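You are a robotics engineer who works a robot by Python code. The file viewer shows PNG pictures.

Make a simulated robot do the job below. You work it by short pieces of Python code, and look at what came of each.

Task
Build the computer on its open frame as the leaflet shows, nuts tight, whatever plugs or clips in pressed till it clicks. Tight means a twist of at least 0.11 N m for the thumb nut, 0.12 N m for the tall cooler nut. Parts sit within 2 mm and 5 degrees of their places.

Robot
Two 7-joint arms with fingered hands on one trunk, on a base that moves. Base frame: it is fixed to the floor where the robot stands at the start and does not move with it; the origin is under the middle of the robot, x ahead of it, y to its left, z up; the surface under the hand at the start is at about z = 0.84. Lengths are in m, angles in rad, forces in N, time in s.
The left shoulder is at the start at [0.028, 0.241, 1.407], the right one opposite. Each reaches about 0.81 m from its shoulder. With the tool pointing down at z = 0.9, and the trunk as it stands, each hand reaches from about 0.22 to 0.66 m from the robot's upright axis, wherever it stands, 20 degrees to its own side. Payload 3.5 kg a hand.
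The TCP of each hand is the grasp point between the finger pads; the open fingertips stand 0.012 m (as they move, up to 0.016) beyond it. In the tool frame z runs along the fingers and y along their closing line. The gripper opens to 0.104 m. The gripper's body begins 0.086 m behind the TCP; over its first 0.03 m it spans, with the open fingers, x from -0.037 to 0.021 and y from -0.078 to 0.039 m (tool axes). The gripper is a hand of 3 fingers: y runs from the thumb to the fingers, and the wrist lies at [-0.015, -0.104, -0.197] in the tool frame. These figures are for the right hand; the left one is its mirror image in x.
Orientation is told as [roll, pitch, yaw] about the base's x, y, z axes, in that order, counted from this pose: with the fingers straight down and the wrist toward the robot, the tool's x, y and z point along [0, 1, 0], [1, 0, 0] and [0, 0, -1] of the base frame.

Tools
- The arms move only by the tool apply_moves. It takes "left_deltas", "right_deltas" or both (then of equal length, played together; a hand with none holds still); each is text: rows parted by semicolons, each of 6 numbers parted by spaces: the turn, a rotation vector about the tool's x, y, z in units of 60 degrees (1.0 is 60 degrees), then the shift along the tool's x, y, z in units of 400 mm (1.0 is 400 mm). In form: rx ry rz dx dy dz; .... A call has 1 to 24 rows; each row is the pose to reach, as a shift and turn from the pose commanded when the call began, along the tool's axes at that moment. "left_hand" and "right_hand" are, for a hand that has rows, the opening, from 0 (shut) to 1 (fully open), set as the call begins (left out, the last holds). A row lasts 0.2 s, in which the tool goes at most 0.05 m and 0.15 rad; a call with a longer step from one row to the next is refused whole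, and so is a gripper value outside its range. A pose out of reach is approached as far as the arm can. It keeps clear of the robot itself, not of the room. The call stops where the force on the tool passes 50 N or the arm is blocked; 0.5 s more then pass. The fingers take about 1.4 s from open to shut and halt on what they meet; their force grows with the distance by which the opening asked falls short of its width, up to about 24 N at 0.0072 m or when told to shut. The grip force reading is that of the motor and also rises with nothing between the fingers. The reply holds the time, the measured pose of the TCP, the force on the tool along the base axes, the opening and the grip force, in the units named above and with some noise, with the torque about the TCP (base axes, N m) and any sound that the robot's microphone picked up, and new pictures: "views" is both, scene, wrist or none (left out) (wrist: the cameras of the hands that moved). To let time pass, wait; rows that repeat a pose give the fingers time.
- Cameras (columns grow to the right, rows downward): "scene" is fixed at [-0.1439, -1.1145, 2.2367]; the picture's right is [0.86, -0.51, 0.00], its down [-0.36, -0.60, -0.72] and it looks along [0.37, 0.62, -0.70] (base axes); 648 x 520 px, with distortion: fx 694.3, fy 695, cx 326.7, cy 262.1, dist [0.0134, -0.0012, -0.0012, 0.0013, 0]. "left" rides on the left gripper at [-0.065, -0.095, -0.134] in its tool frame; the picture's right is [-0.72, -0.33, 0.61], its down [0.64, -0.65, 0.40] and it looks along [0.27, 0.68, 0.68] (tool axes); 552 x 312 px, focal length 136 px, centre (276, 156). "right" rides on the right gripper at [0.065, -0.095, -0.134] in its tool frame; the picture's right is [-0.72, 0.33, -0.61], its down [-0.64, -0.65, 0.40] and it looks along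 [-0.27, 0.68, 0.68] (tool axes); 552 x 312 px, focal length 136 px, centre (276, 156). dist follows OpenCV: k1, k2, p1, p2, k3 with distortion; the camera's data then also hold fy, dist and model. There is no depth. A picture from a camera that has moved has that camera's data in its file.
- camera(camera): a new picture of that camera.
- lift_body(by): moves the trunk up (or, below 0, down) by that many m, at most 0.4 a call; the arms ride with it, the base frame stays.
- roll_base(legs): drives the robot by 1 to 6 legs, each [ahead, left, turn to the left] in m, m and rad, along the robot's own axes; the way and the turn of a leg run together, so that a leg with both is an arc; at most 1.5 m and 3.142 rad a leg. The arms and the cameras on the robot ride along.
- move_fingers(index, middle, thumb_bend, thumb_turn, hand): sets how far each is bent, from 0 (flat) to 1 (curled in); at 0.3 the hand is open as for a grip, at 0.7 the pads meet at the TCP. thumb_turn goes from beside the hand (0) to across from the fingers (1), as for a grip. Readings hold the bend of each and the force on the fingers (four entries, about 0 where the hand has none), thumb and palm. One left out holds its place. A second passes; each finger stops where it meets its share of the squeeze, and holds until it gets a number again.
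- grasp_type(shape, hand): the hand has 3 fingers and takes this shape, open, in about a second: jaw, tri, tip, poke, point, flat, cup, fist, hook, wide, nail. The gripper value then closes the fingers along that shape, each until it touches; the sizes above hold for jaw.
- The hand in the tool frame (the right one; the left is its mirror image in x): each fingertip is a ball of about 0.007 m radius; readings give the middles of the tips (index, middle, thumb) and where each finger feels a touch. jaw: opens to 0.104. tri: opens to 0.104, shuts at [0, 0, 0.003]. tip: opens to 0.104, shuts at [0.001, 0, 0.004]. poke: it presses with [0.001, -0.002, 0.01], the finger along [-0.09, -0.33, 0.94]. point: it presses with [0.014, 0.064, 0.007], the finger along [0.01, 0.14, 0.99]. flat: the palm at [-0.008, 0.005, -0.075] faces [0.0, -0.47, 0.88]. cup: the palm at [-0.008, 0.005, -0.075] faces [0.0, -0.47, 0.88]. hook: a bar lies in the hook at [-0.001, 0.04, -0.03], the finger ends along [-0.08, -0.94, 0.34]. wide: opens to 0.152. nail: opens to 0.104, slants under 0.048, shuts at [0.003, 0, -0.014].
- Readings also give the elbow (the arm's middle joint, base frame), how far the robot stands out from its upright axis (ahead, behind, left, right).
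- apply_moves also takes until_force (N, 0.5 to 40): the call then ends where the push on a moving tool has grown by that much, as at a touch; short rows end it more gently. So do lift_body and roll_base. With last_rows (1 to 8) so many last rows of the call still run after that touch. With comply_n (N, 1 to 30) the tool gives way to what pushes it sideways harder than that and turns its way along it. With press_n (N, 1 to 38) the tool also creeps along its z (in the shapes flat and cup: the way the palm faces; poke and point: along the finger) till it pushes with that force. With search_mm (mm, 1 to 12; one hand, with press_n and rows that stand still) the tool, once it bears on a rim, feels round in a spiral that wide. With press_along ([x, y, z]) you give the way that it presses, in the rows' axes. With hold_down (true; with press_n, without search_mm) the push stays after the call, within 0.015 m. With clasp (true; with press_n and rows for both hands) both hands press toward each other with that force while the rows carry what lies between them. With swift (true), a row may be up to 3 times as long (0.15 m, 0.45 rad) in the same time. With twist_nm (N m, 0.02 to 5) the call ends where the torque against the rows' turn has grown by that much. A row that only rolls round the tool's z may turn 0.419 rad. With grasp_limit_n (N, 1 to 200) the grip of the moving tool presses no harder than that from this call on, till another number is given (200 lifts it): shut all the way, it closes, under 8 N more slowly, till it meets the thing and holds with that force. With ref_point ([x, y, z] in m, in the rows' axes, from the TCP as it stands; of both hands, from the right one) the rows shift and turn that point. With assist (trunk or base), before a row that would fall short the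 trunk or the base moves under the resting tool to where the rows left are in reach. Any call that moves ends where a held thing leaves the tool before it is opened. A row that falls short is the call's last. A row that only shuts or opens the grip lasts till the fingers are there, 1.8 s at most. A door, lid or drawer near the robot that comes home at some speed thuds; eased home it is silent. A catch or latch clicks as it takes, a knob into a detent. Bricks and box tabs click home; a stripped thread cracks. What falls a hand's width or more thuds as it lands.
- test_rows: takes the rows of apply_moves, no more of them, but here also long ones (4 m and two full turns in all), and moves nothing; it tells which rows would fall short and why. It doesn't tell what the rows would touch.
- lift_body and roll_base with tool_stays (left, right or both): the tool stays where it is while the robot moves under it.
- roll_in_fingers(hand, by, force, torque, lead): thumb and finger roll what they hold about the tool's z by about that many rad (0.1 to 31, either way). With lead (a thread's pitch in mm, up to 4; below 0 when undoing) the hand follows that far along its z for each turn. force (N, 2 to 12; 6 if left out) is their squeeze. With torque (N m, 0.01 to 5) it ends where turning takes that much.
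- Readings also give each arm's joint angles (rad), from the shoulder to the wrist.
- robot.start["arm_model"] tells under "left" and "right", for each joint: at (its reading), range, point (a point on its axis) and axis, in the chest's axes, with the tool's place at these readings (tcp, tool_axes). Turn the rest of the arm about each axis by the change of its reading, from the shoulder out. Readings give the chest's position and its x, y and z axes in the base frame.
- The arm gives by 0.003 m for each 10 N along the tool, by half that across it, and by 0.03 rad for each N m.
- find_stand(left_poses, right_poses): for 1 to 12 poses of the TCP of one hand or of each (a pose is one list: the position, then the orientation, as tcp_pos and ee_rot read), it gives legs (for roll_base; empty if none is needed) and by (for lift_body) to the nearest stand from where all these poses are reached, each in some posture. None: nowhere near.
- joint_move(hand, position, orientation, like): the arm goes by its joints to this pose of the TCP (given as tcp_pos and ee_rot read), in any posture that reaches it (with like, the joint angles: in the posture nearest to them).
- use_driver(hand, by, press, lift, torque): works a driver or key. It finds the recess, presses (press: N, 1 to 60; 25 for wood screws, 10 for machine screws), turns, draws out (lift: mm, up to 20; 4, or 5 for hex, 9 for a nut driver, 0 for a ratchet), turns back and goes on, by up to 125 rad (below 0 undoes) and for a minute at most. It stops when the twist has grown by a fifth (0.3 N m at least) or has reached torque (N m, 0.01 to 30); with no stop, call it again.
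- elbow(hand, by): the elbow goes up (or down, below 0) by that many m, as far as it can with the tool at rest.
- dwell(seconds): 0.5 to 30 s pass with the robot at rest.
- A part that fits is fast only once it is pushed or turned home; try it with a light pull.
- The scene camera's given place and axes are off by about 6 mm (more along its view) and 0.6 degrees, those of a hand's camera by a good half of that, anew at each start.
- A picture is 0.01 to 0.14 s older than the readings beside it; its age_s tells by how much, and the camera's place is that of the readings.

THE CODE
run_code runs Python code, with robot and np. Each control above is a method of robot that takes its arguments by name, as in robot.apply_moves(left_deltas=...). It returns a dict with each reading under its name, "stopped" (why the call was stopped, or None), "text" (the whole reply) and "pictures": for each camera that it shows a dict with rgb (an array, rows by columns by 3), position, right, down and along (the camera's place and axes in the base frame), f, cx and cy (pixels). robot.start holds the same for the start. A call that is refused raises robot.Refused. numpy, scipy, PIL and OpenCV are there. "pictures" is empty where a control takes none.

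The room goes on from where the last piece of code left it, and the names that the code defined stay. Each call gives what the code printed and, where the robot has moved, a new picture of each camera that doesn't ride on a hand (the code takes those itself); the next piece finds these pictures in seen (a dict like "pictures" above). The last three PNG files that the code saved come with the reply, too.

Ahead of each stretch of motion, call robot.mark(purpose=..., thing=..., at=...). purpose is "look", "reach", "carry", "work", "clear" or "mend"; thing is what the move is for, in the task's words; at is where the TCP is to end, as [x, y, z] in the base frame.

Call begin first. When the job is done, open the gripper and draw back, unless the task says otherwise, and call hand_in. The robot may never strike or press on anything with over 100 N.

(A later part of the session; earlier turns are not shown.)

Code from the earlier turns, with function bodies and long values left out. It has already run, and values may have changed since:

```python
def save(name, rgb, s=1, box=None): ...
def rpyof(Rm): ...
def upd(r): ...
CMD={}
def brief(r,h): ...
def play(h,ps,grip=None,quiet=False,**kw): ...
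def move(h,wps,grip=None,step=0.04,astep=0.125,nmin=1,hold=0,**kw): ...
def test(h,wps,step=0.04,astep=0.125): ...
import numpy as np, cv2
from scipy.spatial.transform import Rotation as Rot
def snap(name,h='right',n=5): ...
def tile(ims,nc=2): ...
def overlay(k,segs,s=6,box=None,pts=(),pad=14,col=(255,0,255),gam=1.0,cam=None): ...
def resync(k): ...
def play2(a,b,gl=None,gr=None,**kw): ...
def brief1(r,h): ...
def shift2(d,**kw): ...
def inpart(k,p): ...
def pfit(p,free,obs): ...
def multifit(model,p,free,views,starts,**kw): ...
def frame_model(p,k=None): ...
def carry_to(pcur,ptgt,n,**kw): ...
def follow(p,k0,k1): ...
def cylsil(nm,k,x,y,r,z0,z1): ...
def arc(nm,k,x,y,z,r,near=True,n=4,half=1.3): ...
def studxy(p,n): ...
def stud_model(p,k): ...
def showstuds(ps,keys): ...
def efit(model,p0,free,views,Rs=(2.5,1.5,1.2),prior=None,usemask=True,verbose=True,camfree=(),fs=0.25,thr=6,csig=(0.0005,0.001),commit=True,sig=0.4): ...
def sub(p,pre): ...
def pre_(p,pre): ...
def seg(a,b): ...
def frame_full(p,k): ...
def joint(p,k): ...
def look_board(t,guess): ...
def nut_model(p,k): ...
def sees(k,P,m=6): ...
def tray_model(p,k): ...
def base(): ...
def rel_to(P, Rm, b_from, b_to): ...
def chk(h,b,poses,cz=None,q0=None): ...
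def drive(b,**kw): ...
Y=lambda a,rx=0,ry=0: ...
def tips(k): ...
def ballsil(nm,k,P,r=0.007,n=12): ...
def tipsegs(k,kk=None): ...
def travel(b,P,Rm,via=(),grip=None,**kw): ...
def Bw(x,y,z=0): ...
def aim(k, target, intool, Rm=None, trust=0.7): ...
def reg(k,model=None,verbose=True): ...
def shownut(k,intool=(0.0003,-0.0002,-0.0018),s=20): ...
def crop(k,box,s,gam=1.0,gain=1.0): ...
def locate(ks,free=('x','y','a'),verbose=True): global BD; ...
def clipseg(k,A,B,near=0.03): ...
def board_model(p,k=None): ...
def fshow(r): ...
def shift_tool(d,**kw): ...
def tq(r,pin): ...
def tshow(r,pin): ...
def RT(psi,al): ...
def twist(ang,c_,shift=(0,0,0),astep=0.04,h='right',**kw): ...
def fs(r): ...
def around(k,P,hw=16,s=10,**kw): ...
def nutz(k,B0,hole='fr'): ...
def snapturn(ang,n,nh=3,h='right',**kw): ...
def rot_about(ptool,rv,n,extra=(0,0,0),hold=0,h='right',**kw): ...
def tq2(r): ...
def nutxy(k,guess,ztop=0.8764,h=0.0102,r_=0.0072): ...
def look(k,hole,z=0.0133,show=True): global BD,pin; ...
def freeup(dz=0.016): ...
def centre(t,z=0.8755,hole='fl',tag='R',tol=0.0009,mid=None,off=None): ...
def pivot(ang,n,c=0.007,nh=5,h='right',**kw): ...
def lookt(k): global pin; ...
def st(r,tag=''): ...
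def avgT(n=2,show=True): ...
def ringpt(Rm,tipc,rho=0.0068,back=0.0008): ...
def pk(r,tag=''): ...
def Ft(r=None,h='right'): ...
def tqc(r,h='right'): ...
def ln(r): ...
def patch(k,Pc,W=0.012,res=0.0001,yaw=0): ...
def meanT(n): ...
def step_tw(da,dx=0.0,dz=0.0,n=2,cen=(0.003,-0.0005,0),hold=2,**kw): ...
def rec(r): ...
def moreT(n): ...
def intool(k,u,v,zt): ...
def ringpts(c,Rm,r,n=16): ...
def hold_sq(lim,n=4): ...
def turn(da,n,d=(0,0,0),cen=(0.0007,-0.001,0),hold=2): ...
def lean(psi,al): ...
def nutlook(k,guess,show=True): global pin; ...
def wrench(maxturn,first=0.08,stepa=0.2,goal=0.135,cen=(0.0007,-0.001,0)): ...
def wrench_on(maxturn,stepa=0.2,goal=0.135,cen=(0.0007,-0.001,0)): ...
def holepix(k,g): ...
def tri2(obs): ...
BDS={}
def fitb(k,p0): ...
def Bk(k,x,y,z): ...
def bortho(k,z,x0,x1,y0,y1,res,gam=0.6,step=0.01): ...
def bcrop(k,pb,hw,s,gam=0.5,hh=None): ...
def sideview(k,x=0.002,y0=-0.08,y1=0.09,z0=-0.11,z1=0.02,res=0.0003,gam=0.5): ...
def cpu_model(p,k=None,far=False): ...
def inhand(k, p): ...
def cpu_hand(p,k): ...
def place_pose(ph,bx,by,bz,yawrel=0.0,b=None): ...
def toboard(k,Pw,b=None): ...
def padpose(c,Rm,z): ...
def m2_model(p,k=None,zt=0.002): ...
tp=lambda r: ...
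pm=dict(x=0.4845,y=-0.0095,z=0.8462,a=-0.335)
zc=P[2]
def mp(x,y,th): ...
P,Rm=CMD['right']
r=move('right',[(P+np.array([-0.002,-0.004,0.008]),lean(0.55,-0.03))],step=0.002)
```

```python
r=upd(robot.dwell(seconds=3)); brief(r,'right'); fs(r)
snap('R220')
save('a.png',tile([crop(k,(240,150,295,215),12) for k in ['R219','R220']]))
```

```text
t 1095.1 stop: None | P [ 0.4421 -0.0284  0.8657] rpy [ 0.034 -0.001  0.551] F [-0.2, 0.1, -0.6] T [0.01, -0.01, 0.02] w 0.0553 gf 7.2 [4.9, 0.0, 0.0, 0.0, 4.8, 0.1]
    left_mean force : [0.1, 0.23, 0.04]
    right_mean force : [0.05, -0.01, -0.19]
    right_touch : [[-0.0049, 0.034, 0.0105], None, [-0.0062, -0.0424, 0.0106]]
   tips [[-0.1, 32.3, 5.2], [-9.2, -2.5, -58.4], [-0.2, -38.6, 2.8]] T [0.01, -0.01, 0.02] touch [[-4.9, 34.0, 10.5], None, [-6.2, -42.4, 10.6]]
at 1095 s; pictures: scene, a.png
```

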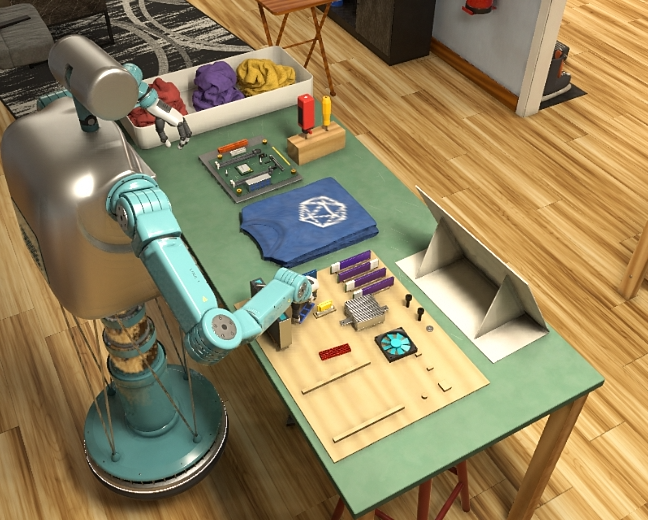

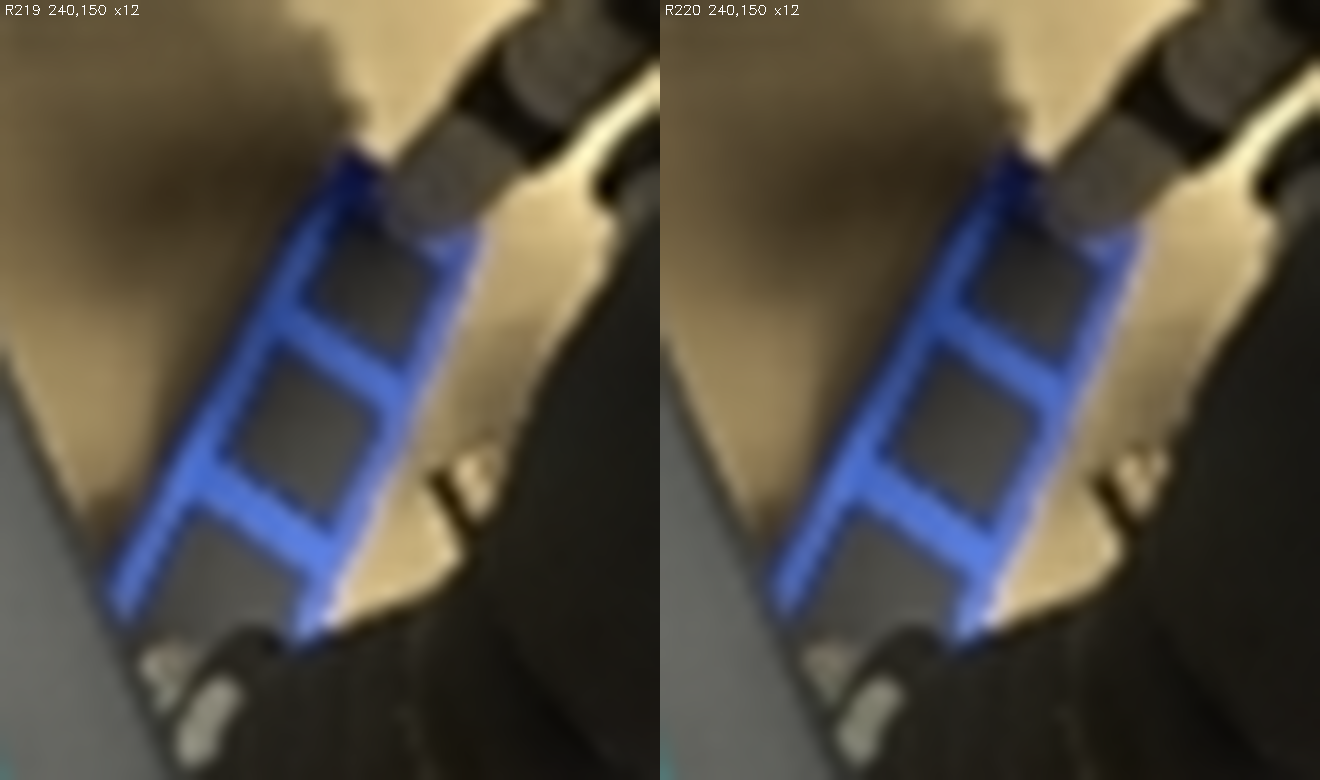

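```python
def m2_hand(p,k):
    # part frame: x across (tool -x), y along (tool y), z up
    O,Rr=inhand(k,p); W=lambda x,y,z:O+Rr@np.array([x,y,z]); b=p.get('b',0.011); t=p.get('t',0.001)
    d={'L':(W(-b,-0.018,0),W(-b,0.034,0)),'R':(W(b,-0.016,t),W(b,0.034,t))}
    for i,yc in enumerate((0.0005,0.0225)):
        cw=p.get('cw',0.008); ct=p.get('ct',0.0025)
        d['cl%d'%i]=(W(-cw,yc-0.006,t),W(-cw,yc+0.006,t)); d['cr%d'%i]=(W(cw,yc-0.006,ct),W(cw,yc+0.006,ct))
    for i,(yy,zz) in enumerate(((-0.0125,0.0025),(-0.0085,0.001),(0.0095,0.0025),(0.0135,0.001))): d['ce%d'%i]=(W(-0.006,yy,zz),W(0.006,yy,zz))
    return d
q0=dict(x=0.0,y=-0.004,z=0.012,a=0.0,tx=0.0,ty=-0.05,b=0.011,cw=0.008)
q1=efit(m2_hand,q0,['x','y','a','b','cw'],['R218'],Rs=(2.5,1.5,1.2),usemask=False,verbose=2)
q2=efit(m2_hand,dict(q1),['x','y','a','ty'],['R220'],Rs=(2,1.5,1.2),usemask=False,verbose=2)
save('a.png',tile([overlay(k,m2_hand(q,k),s=14,box=(245,155,290,210)) for k,q in [('R218',q1),('R220',q2)]]))
```

```text
n 53 med px 0.067 x=-0.0013(0.1) y=-0.0048(0.2) a=0.0094(6.8) b=0.0110(0.1) cw=0.0076(0.2)
[('R218', 'L', 17, 0.03), ('R218', 'R', 16, 0.03), ('R218', 'cl0', 4, -0.11), ('R218', 'cr0', 4, -0.04), ('R218', 'cl1', 2, 0.03), ('R218', 'cr1', 2, -0.19), ('R218', 'ce1', 4, 0.04), ('R218', 'ce3', 4, -0.03)]
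n 55 med px 0.084 x=-0.0014(0.1) y=-0.0055(0.2) a=-0.0011(6.4) ty=-0.1329(35.1)
[('R220', 'L', 17, 0.03), ('R220', 'R', 16, 0.07), ('R220', 'cl0', 4, -0.13), ('R220', 'cr0', 4, -0.11), ('R220', 'cl1', 3, -0.05), ('R220', 'cr1', 3, -0.07), ('R220', 'ce1', 4, 0.03), ('R220', 'ce3', 4, -0.01)]
at 1095 s; pictures: a.png
```

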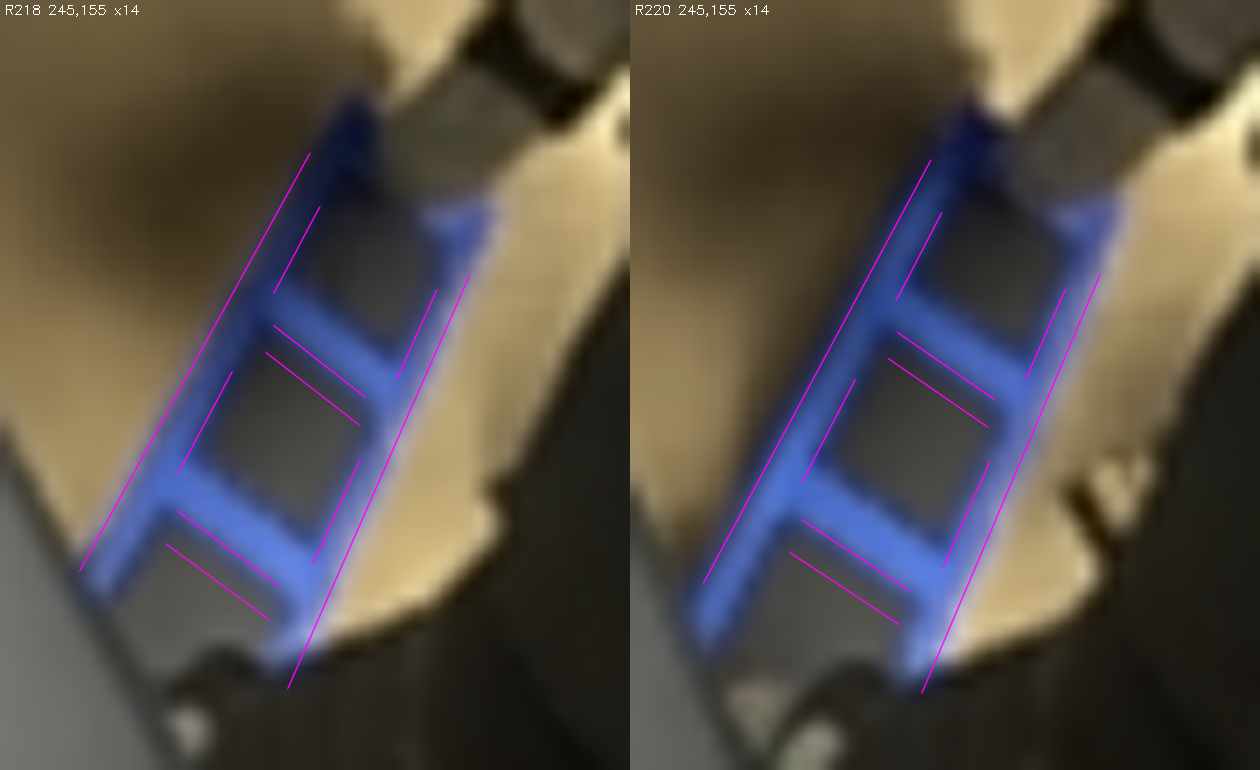

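```python
seat=Bw(0.0552,-0.0007,0.003); print(seat)
bM=np.array([0.06,0.58,0.35])
chk('right',bM,[((*seat[:2],0.94),Y(1.59)),((*seat[:2],0.88),Y(1.59))])
robot.mark(purpose='carry',thing='M.2 stick',at=[seat[0],seat[1],0.882])
Pm,Rmm=rel_to(np.array([seat[0]-0.005,seat[1],0.945]),Y(1.59),base(),bM); print(Pm,rpyof(Rmm))
wps=[(np.array([0.443,-0.031,0.90]),lean(0.62,-0.02)),(np.array([0.455,-0.025,0.945]),Y(0.78)),(np.array([0.52,0.05,0.948]),Y(1.05)),(Pm,Rmm)]
print(test('right',wps))
r=move('right',wps,step=0.016,astep=0.06); fs(r)
snap('R221')
save('a.png',tile([crop(k,(230,150,295,230),10) for k in ['R220','R221']]))
```

```text
[0.6547 0.5999 0.8662]
   [0.655 0.6   0.94 ] err 0.0 [ 0.93  0.37 -0.58  0.97  1.22 -1.35 -1.04] marg 0.66 elb [0.43 0.36 1.13]
   [0.655 0.6   0.88 ] err 0.0 [ 0.91  0.3  -0.59  0.77  1.22 -1.24 -1.21] marg 0.7 elb [0.42 0.38 1.12]
[0.615 0.15  0.945] [0.    0.    1.331]
every row is in reach
right fingertips at the last pose, as now bent (base frame): [[0.622, 0.181, 0.94], [0.623, 0.146, 1.002], [0.605, 0.112, 0.941]]
t 1099.6 stop: None | P [0.6136 0.1507 0.9436] rpy [0.005 0.003 1.332] F [0.1, 0.4, 0.4] T [0.03, 0.04, 0.01] w 0.0553 gf 7.3 [4.5, 0.0, 0.0, 0.1, 4.4, 0.0]
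    right_touch : [[-0.0042, 0.034, 0.0113], None, [-0.0062, -0.0427, 0.0106]]
    right joints allow a turn about the tool's z of : [3.142, -0.524]
   tips [[-0.1, 32.3, 5.2], [-9.2, -2.5, -58.4], [-0.2, -38.6, 2.8]] T [0.03, 0.04, 0.01] touch [[-4.2, 34.0, 11.3], None, [-6.2, -42.7, 10.6]]
at 1100 s; pictures: scene, a.png
```

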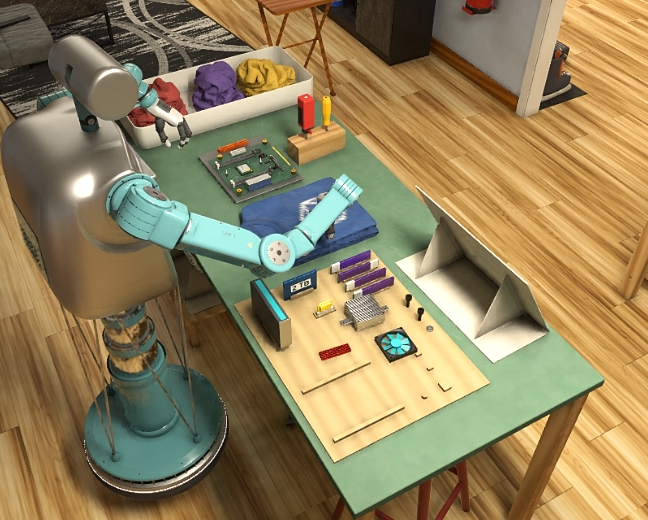

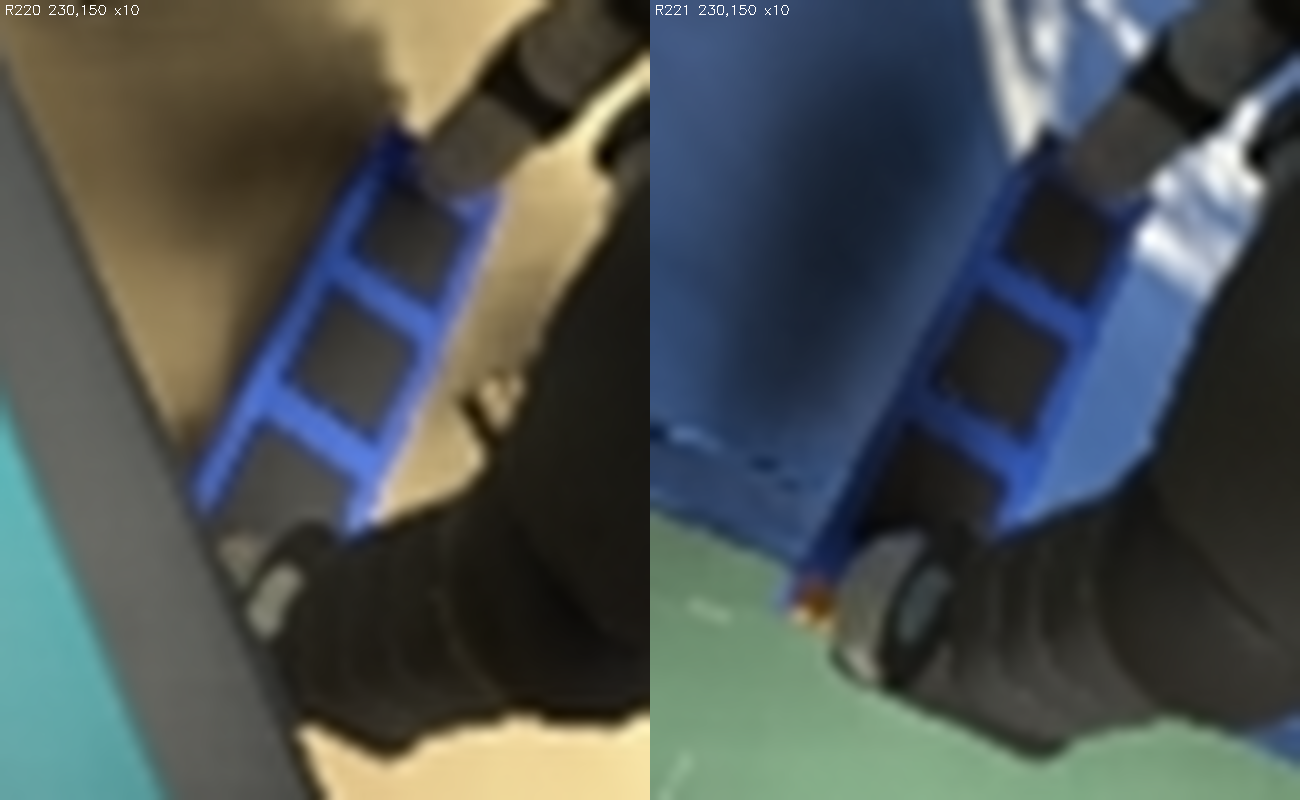

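```python
r=drive(bM); fs(r)
snap('R222'); b=fitb('R222',{}); print({k:round(float(b[k]),4) for k in 'xyza'})
save('a.png',overlay('R222',board_model(b,'R222'),s=5,gam=0.7))
save('b.png',bortho('R222',0.003,0.02,0.09,-0.07,0.07,0.000125,gam=0.7))
```

```text
base [0.0563, 0.5739, 0.362] stop None
    right P [0.6486 0.6031 0.9448] rpy [0.001 0.001 1.599] F [-0.6, 0.2, -0.7] T [-0.02, 0.01, -0.01] w 0.0553 gf 6.7 [4.5, 0.0, 0.0, 0.1, 4.6, 0.0]
   tips [[-0.1, 32.3, 5.2], [-9.2, -2.5, -58.4], [-0.2, -38.6, 2.8]] T [-0.02, 0.01, -0.01] touch [[-5.2, 34.3, 11.2], None, [-6.4, -41.7, 11.2]]
{'x': 0.5998, 'y': 0.6003, 'z': 0.8632, 'a': 0.0196}
at 1102 s; pictures: scene, a.png, b.png
```

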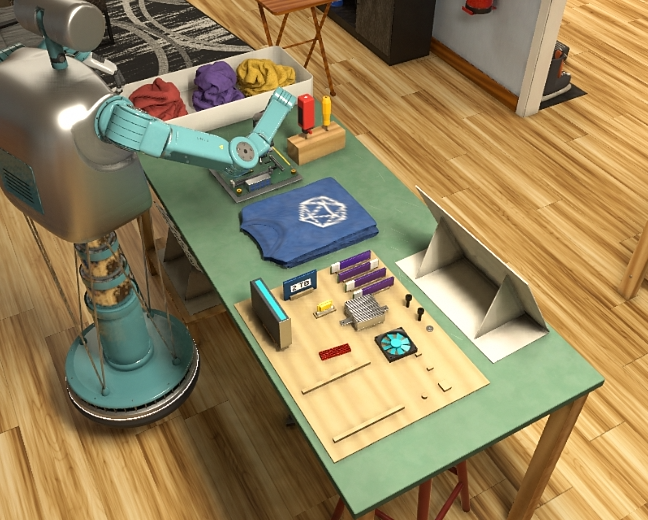

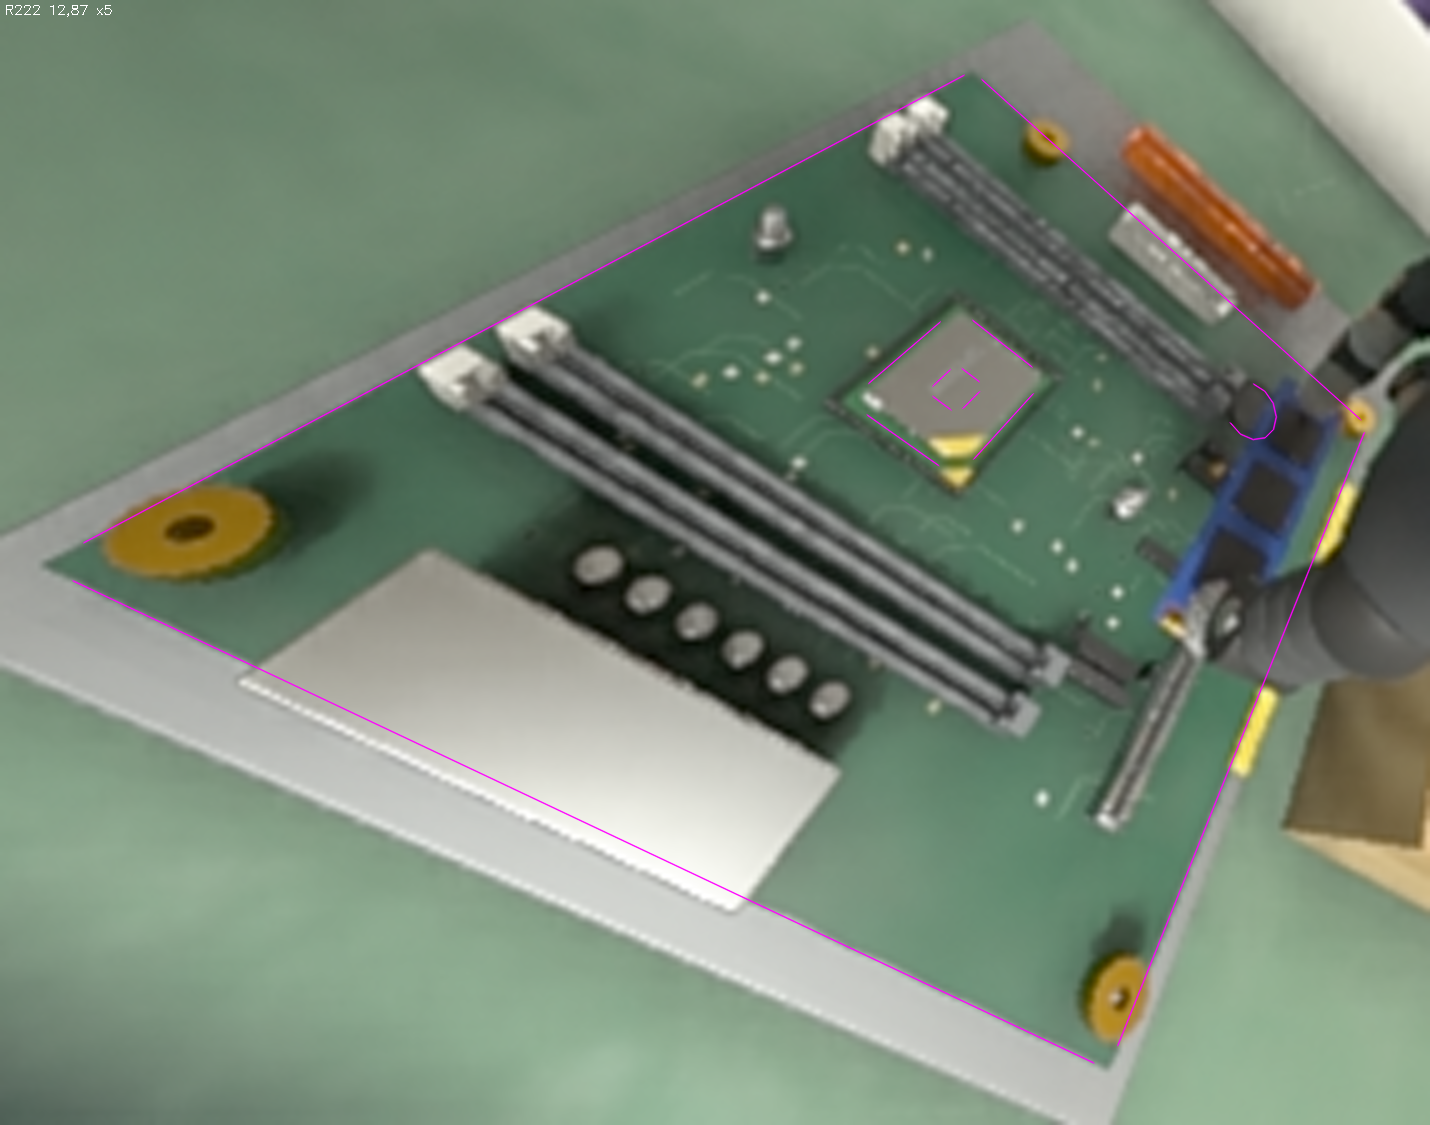

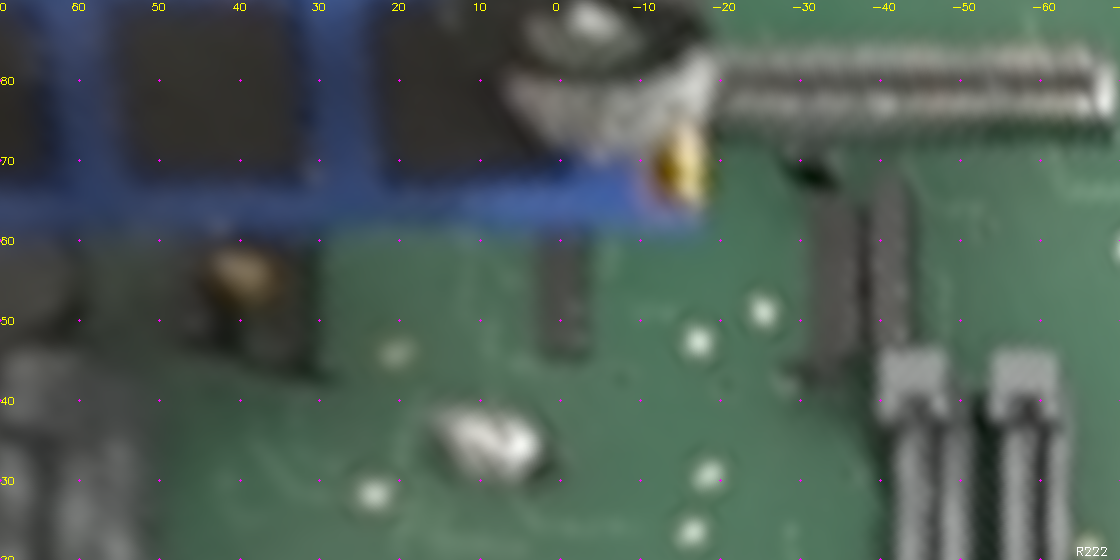

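```python
def m2_hand(p,k):
    O,Rr=inhand(k,p); W=lambda x,y,z:O+Rr@np.array([x,y,z]); b=0.011; t=0.001; cw=0.0076; ct=0.0025; o=p.get('o',0.0017)
    d={'L':(W(-b,-0.037,0),W(-b,0.034,0)),'R':(W(b,-0.016,t),W(b,0.034,t)),'E':(W(-0.0105,-0.04,0),W(-0.004,-0.04,0))}
    for i,yc in enumerate((o,o+0.022)):
        d['cl%d'%i]=(W(-cw,yc-0.006,t),W(-cw,yc+0.006,t)); d['cr%d'%i]=(W(cw,yc-0.006,ct),W(cw,yc+0.006,ct))
    for i,(yy,zz) in enumerate(((-0.013,0.0025),(-0.009,0.001),(0.009,0.0025),(0.013,0.001))): d['ce%d'%i]=(W(-0.006,yy+o,zz),W(0.006,yy+o,zz))
    return d
pm0=dict(x=0.485,y=-0.0105,z=0.8468,a=-0.335)
q3=efit(m2_hand,dict(q2,y=-0.0025,z=0.0115,o=0.0017),['x','y','a','ty','o'],['R222'],Rs=(1.5,1.2),usemask=False,verbose=2)
save('a.png',tile([overlay('R222',m2_hand(q3,'R222'),s=14,box=(238,158,285,222),gam=0.7),crop('R222',(238,158,285,222),14,0.7)]))
```

```text
n 70 med px 0.099 x=-0.0011(0.1) y=-0.0021(0.3) a=-0.0022(4.8) ty=-0.1840(40.8) o=0.0012(0.4)
[('R222', 'L', 24, -0.03), ('R222', 'R', 15, 0.05), ('R222', 'E', 2, 0.0), ('R222', 'cl0', 4, 0.16), ('R222', 'cr0', 4, -0.16), ('R222', 'cl1', 3, -0.02), ('R222', 'cr1', 3, -0.06), ('R222', 'ce0', 4, 1.21), ('R222', 'ce1', 4, -0.08), ('R222', 'ce2', 3, 1.09), ('R222', 'ce3', 4, -0.04)]
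at 1102 s; pictures: a.png
```

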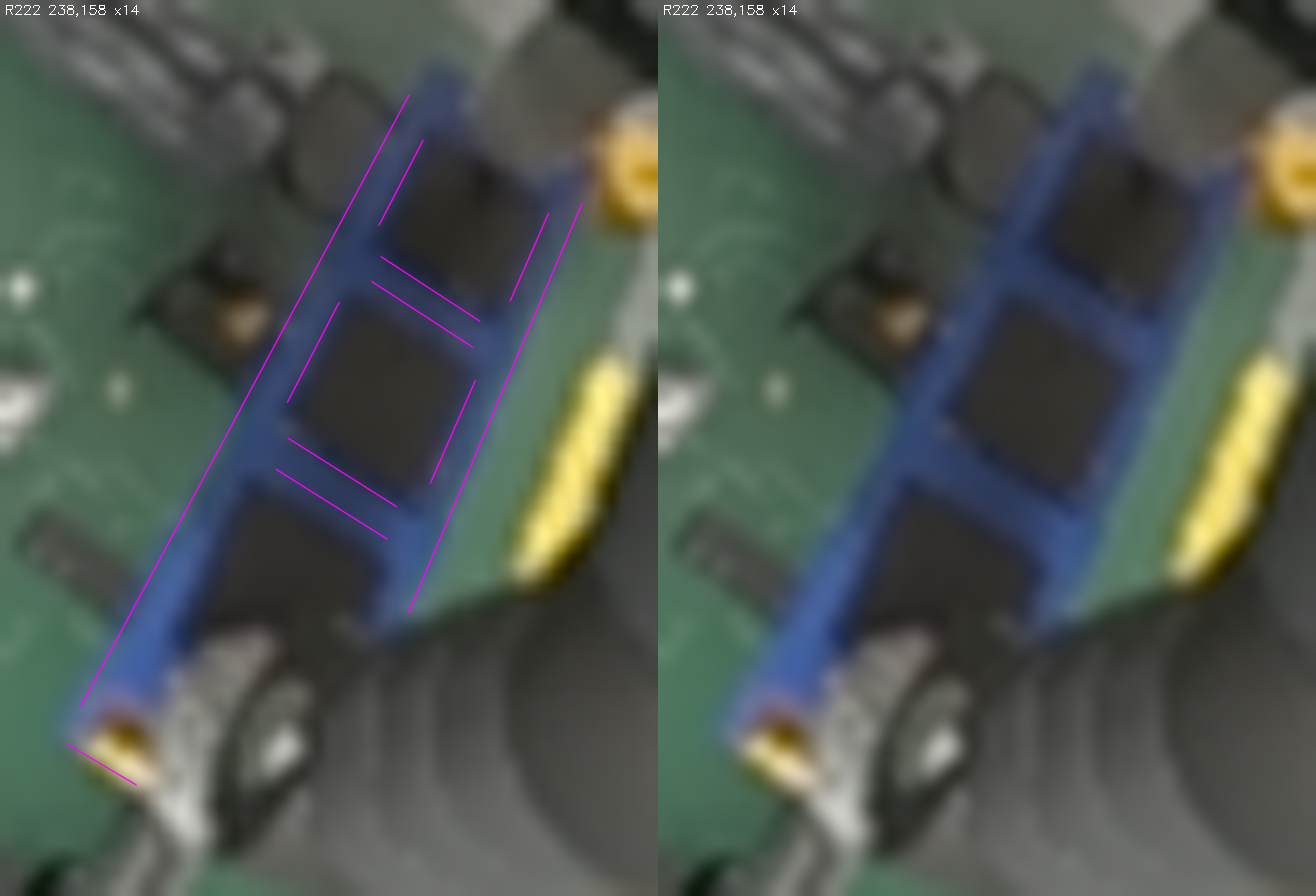

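```python
BD=dict(BDS['R222'])
pq=dict(x=-0.0011,y=-0.0021,z=0.0115,a=0.0,ty=-0.16,tx=0.0)
Rt=lean(BD['a']+np.pi/2,-0.14)
Pt=Bw(0.0552,-0.0007,0.015)-Rt@np.array([pq['x'],pq['y'],pq['z']])
r=move('right',[(Pt+[0,0,0.02],Rt),(Pt,Rt)],step=0.01,astep=0.05); fs(r)
snap('R223'); b=fitb('R223',{}); print({k:round(float(b[k]),4) for k in 'xyza'})
q3=efit(m2_hand,dict(q3),['x','y','a','ty'],['R223'],Rs=(1.5,1.2),usemask=False,verbose=1)
O,Rr=inhand('R223',q3); print('stick in board',toboard('R223',O),'yaw',np.arctan2(Rr[1,1],Rr[0,1])-b['a']-np.pi/2,'normal',Rr[:,2])
def Bseg(k,pts,closed=True):
    b=BDS[k]; W=[np.array([b['x'],b['y'],b['z']])+Rot.from_euler('z',b['a']).as_matrix()@np.array(p) for p in pts]
    return {'s%d_%d'%(id(pts)%1000,i):(W[i],W[(i+1)%len(W)]) for i in range(len(W) if closed else len(W)-1)}
sg=Bseg('R223',[(0.0437,-0.0417,0.0075),(0.0667,-0.0417,0.0075),(0.0667,0.0403,0.0075),(0.0437,0.0403,0.0075)])
save('a.png',tile([overlay('R223',{**sg},s=11,box=(228,155,288,235),gam=0.6),crop('R223',(228,155,288,235),11,0.6)]))
save('b.png',overlay('R223',board_model(b,'R223'),s=4,gam=0.7))
```

```text
t 1103.5 stop: None | P [0.6538 0.6014 0.8899] rpy [0.14  0.003 1.594] F [-0.9, 0.7, -0.2] T [-0.01, -0.01, -0.03] w 0.0553 gf 6.7 [4.5, 0.0, 0.0, 0.0, 4.5, 0.0]
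    right_touch : [[-0.0052, 0.034, 0.0105], None, [-0.0061, -0.0419, 0.0122]]
    right joints allow a turn about the tool's z of : [2.618, 0.0]
   tips [[-0.1, 32.3, 5.2], [-9.2, -2.5, -58.4], [-0.2, -38.6, 2.8]] T [-0.01, -0.01, -0.03] touch [[-5.2, 34.0, 10.5], None, [-6.1, -41.9, 12.2]]
{'x': 0.599, 'y': 0.5994, 'z': 0.8632, 'a': 0.0194}
n 65 med px 0.105 x=-0.0011(0.1) y=-0.0020(0.2) a=-0.0024(4.7) ty=-0.1076(36.8)
stick in board [ 0.0542 -0.0012  0.0152] yaw 0.007132242109235243 normal [0.0333 0.0039 0.9994]
at 1104 s; pictures: scene, a.png, b.png
```

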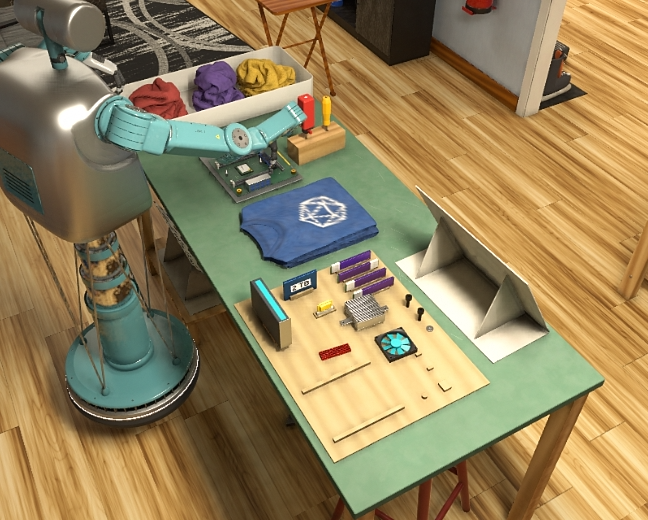

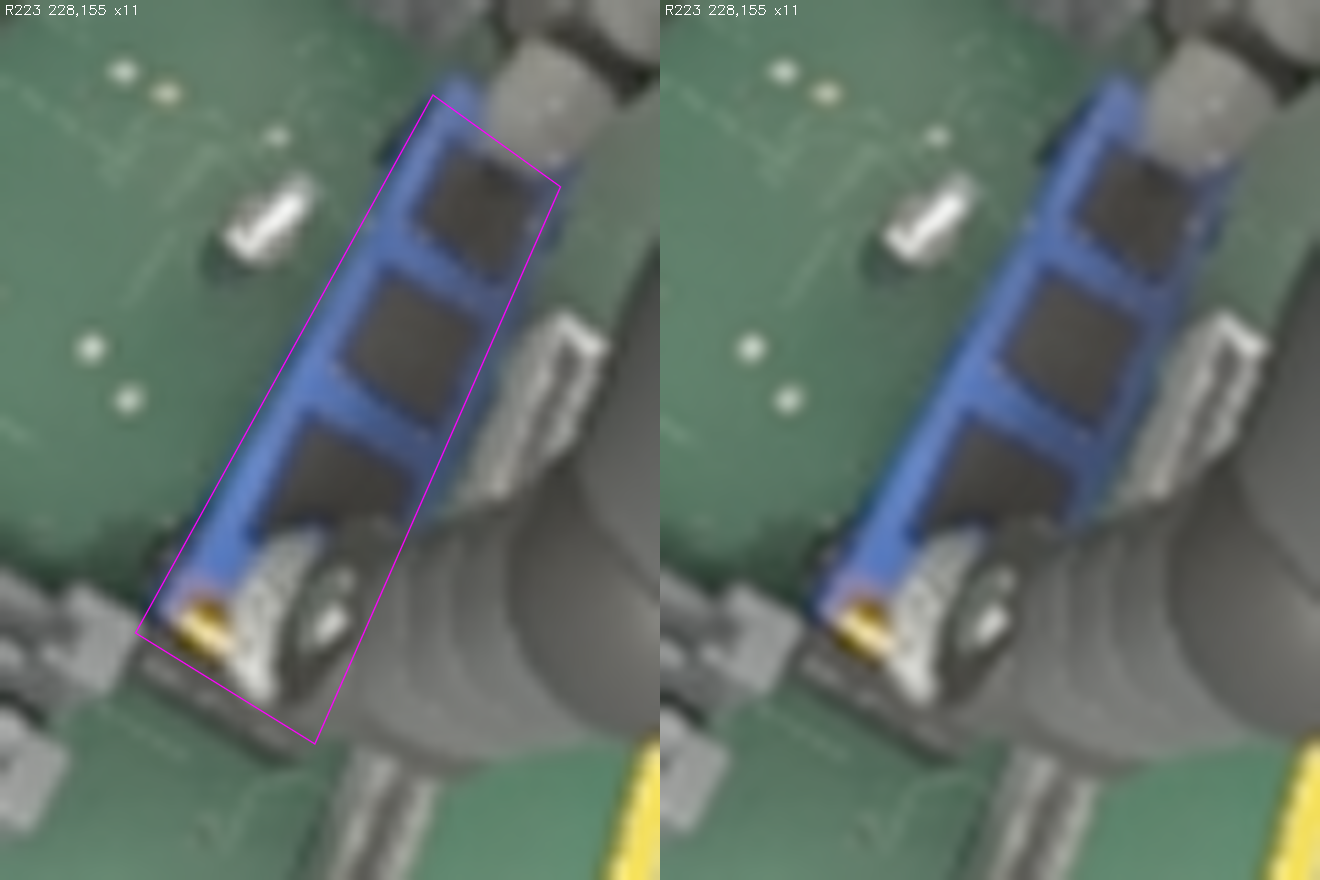

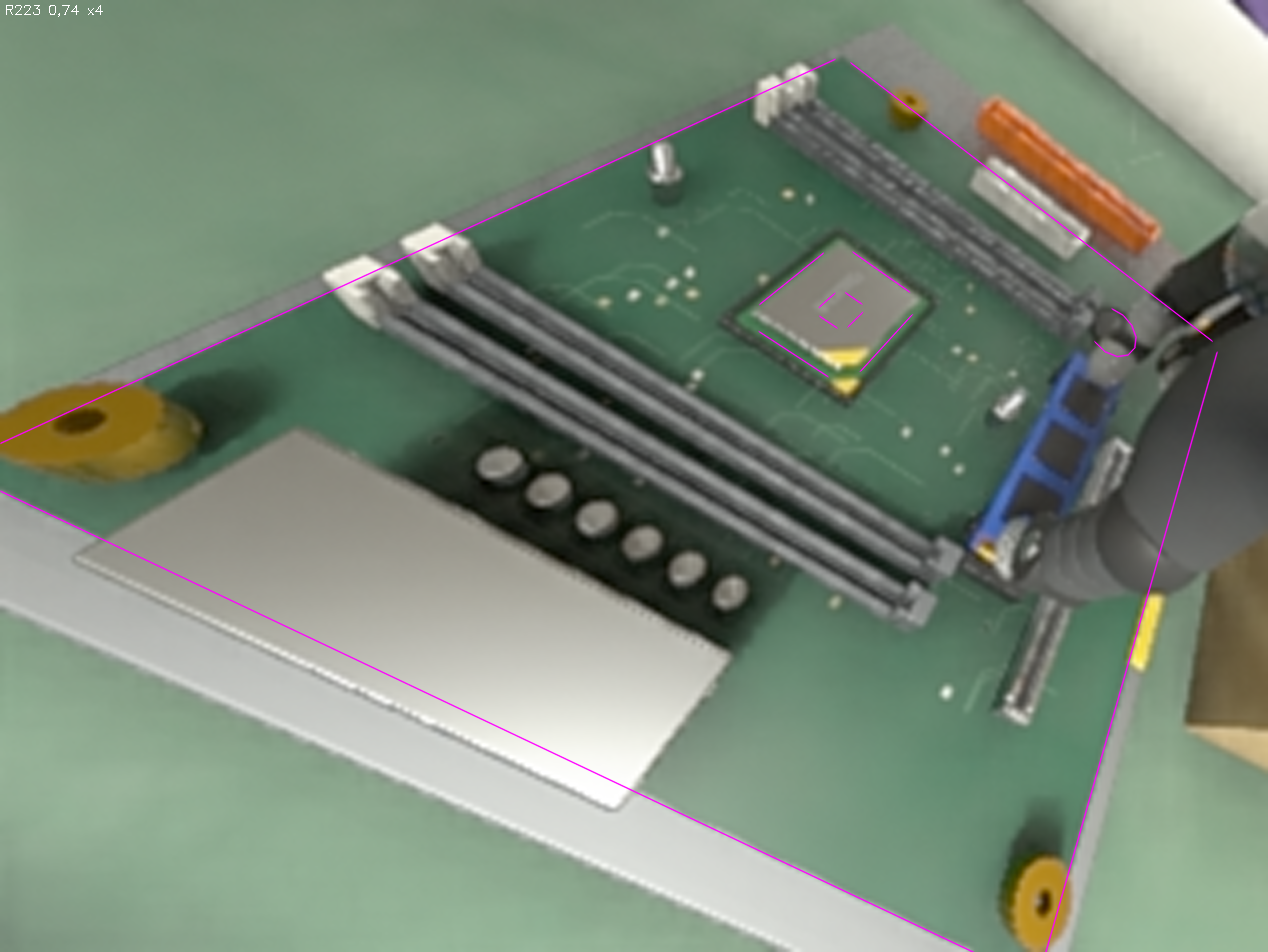

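```python
P,Rm=CMD['right']
P1=P+np.array([0.0010,0.0004,-0.003]); P2=P1+np.array([0,0,-0.011])
r=move('right',[(P1,Rm),(P2,Rm)],step=0.0015,until_force=3); fs(r)
def m2look(k,prev):
    global q3
    snap(k); b=fitb(k,BDS[prev]); print({n:round(float(b[n]),4) for n in 'xyza'})
    q3=efit(m2_hand,dict(q3),['x','y','a','ty'],[k],Rs=(2,1.5,1.2),usemask=False,verbose=1)
    O,Rr=inhand(k,q3); print('stick in board',toboard(k,O),'yaw',np.arctan2(Rr[1,1],Rr[0,1])-b['a']-np.pi/2,'normal',Rr[:,2])
    sg=Bseg(k,[(0.0437,-0.0417,0.0075),(0.0667,-0.0417,0.0075),(0.0667,0.0403,0.0075),(0.0437,0.0403,0.0075)])
    save('a.png',tile([overlay(k,{**sg},s=11,box=(228,155,288,235),gam=0.6),crop(k,(228,155,288,235),11,0.6)]))
m2look('R224','R223')
```

```text
t 1105.5 stop: stopped in row 7 (right hand): the force on the tool changed by as much as was asked; the commanded pose now lies on the row's line, as far along as the tool got | P [0.6539 0.6031 0.8832] rpy [0.138 0.004 1.594] F [-0.3, 0.2, 0.4] T [-0.03, 0.01, 0.02] w 0.0553 gf 6.6 [4.5, 0.1, 0.0, 0.1, 5.0, 0.1]
    right_touch : [[-0.0044, 0.0341, 0.0116], None, [-0.0045, -0.0414, 0.0114]]
    right joints allow a turn about the tool's z of : [2.618, 0.0]
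    stopped in row 7 (right hand) : the force on the tool changed by as much as was asked; the commanded pose now lies on the row's line, as far along as the tool got
   tips [[-0.1, 32.3, 5.2], [-9.2, -2.5, -58.4], [-0.2, -38.6, 2.8]] T [-0.03, 0.01, 0.02] touch [[-4.4, 34.1, 11.6], None, [-4.5, -41.4, 11.4]]
{'x': 0.5992, 'y': 0.6, 'z': 0.8632, 'a': 0.0192}
n 65 med px 0.096 x=-0.0013(0.1) y=-0.0018(0.2) a=0.0004(4.6) ty=-0.3712(72.8)
stick in board [0.0553 0.0002 0.0079] yaw 0.004191515286451342 normal [-0.2303 -0.0006  0.9731]
at 1106 s; pictures: scene, a.png
```

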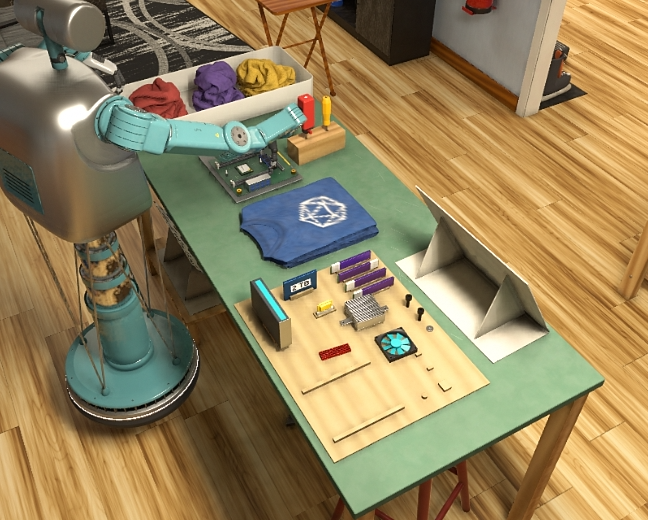

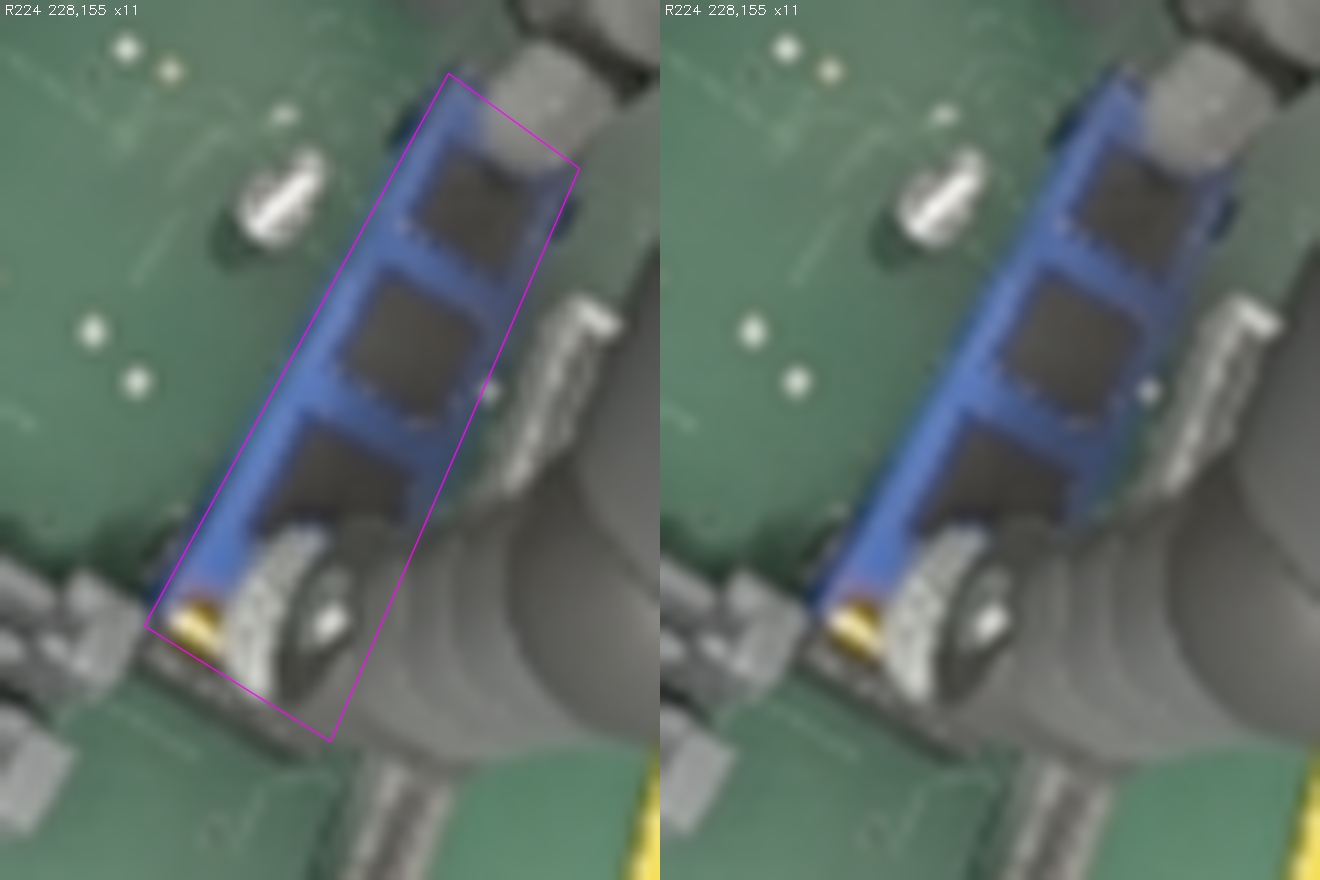

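```python
P,Rm=CMD['right']
P1=P+np.array([0,-0.0006,0.0])
r=play('right',[(P1,Rm)]*1,quiet=True)
r=play('right',[(P1,Rm)]*3,grip=0.63); fs(r)
snap('R225'); b=fitb('R225',BDS['R224'])
k='R225'; sg=Bseg(k,[(0.0442,-0.0407,0.004),(0.0662,-0.0407,0.004),(0.0662,0.0393,0.004),(0.0442,0.0393,0.004)])
save('a.png',tile([overlay(k,{**sg},s=11,box=(228,155,288,235),gam=0.6),crop(k,(228,155,288,235),11,0.6)]))
```

```text
t 1108.0 stop: None | P [0.6555 0.6015 0.8831] rpy [0.138 0.004 1.593] F [1.2, -0.5, 0.0] T [-0.02, 0.03, -0.01] w 0.0676 gf 6.4 [5.6, 0.0, 0.0, 0.0, 6.7, 0.0]
    left_mean force : [-0.03, -0.02, -0.02]
    right_mean force : [0.07, 0.08, 1.5]
    right_touch : [[-0.004, 0.0442, 0.0101], None, [-0.005, -0.0449, 0.0113]]
    right joints allow a turn about the tool's z of : [2.618, 0.0]
   tips [[0.3, 40.8, 4.1], [-9.1, -4.0, -51.6], [-0.2, -41.8, 3.0]] T [-0.02, 0.03, -0.01] touch [[-4.0, 44.2, 10.1], None, [-5.0, -44.9, 11.3]]
at 1108 s; pictures: scene, a.png
```

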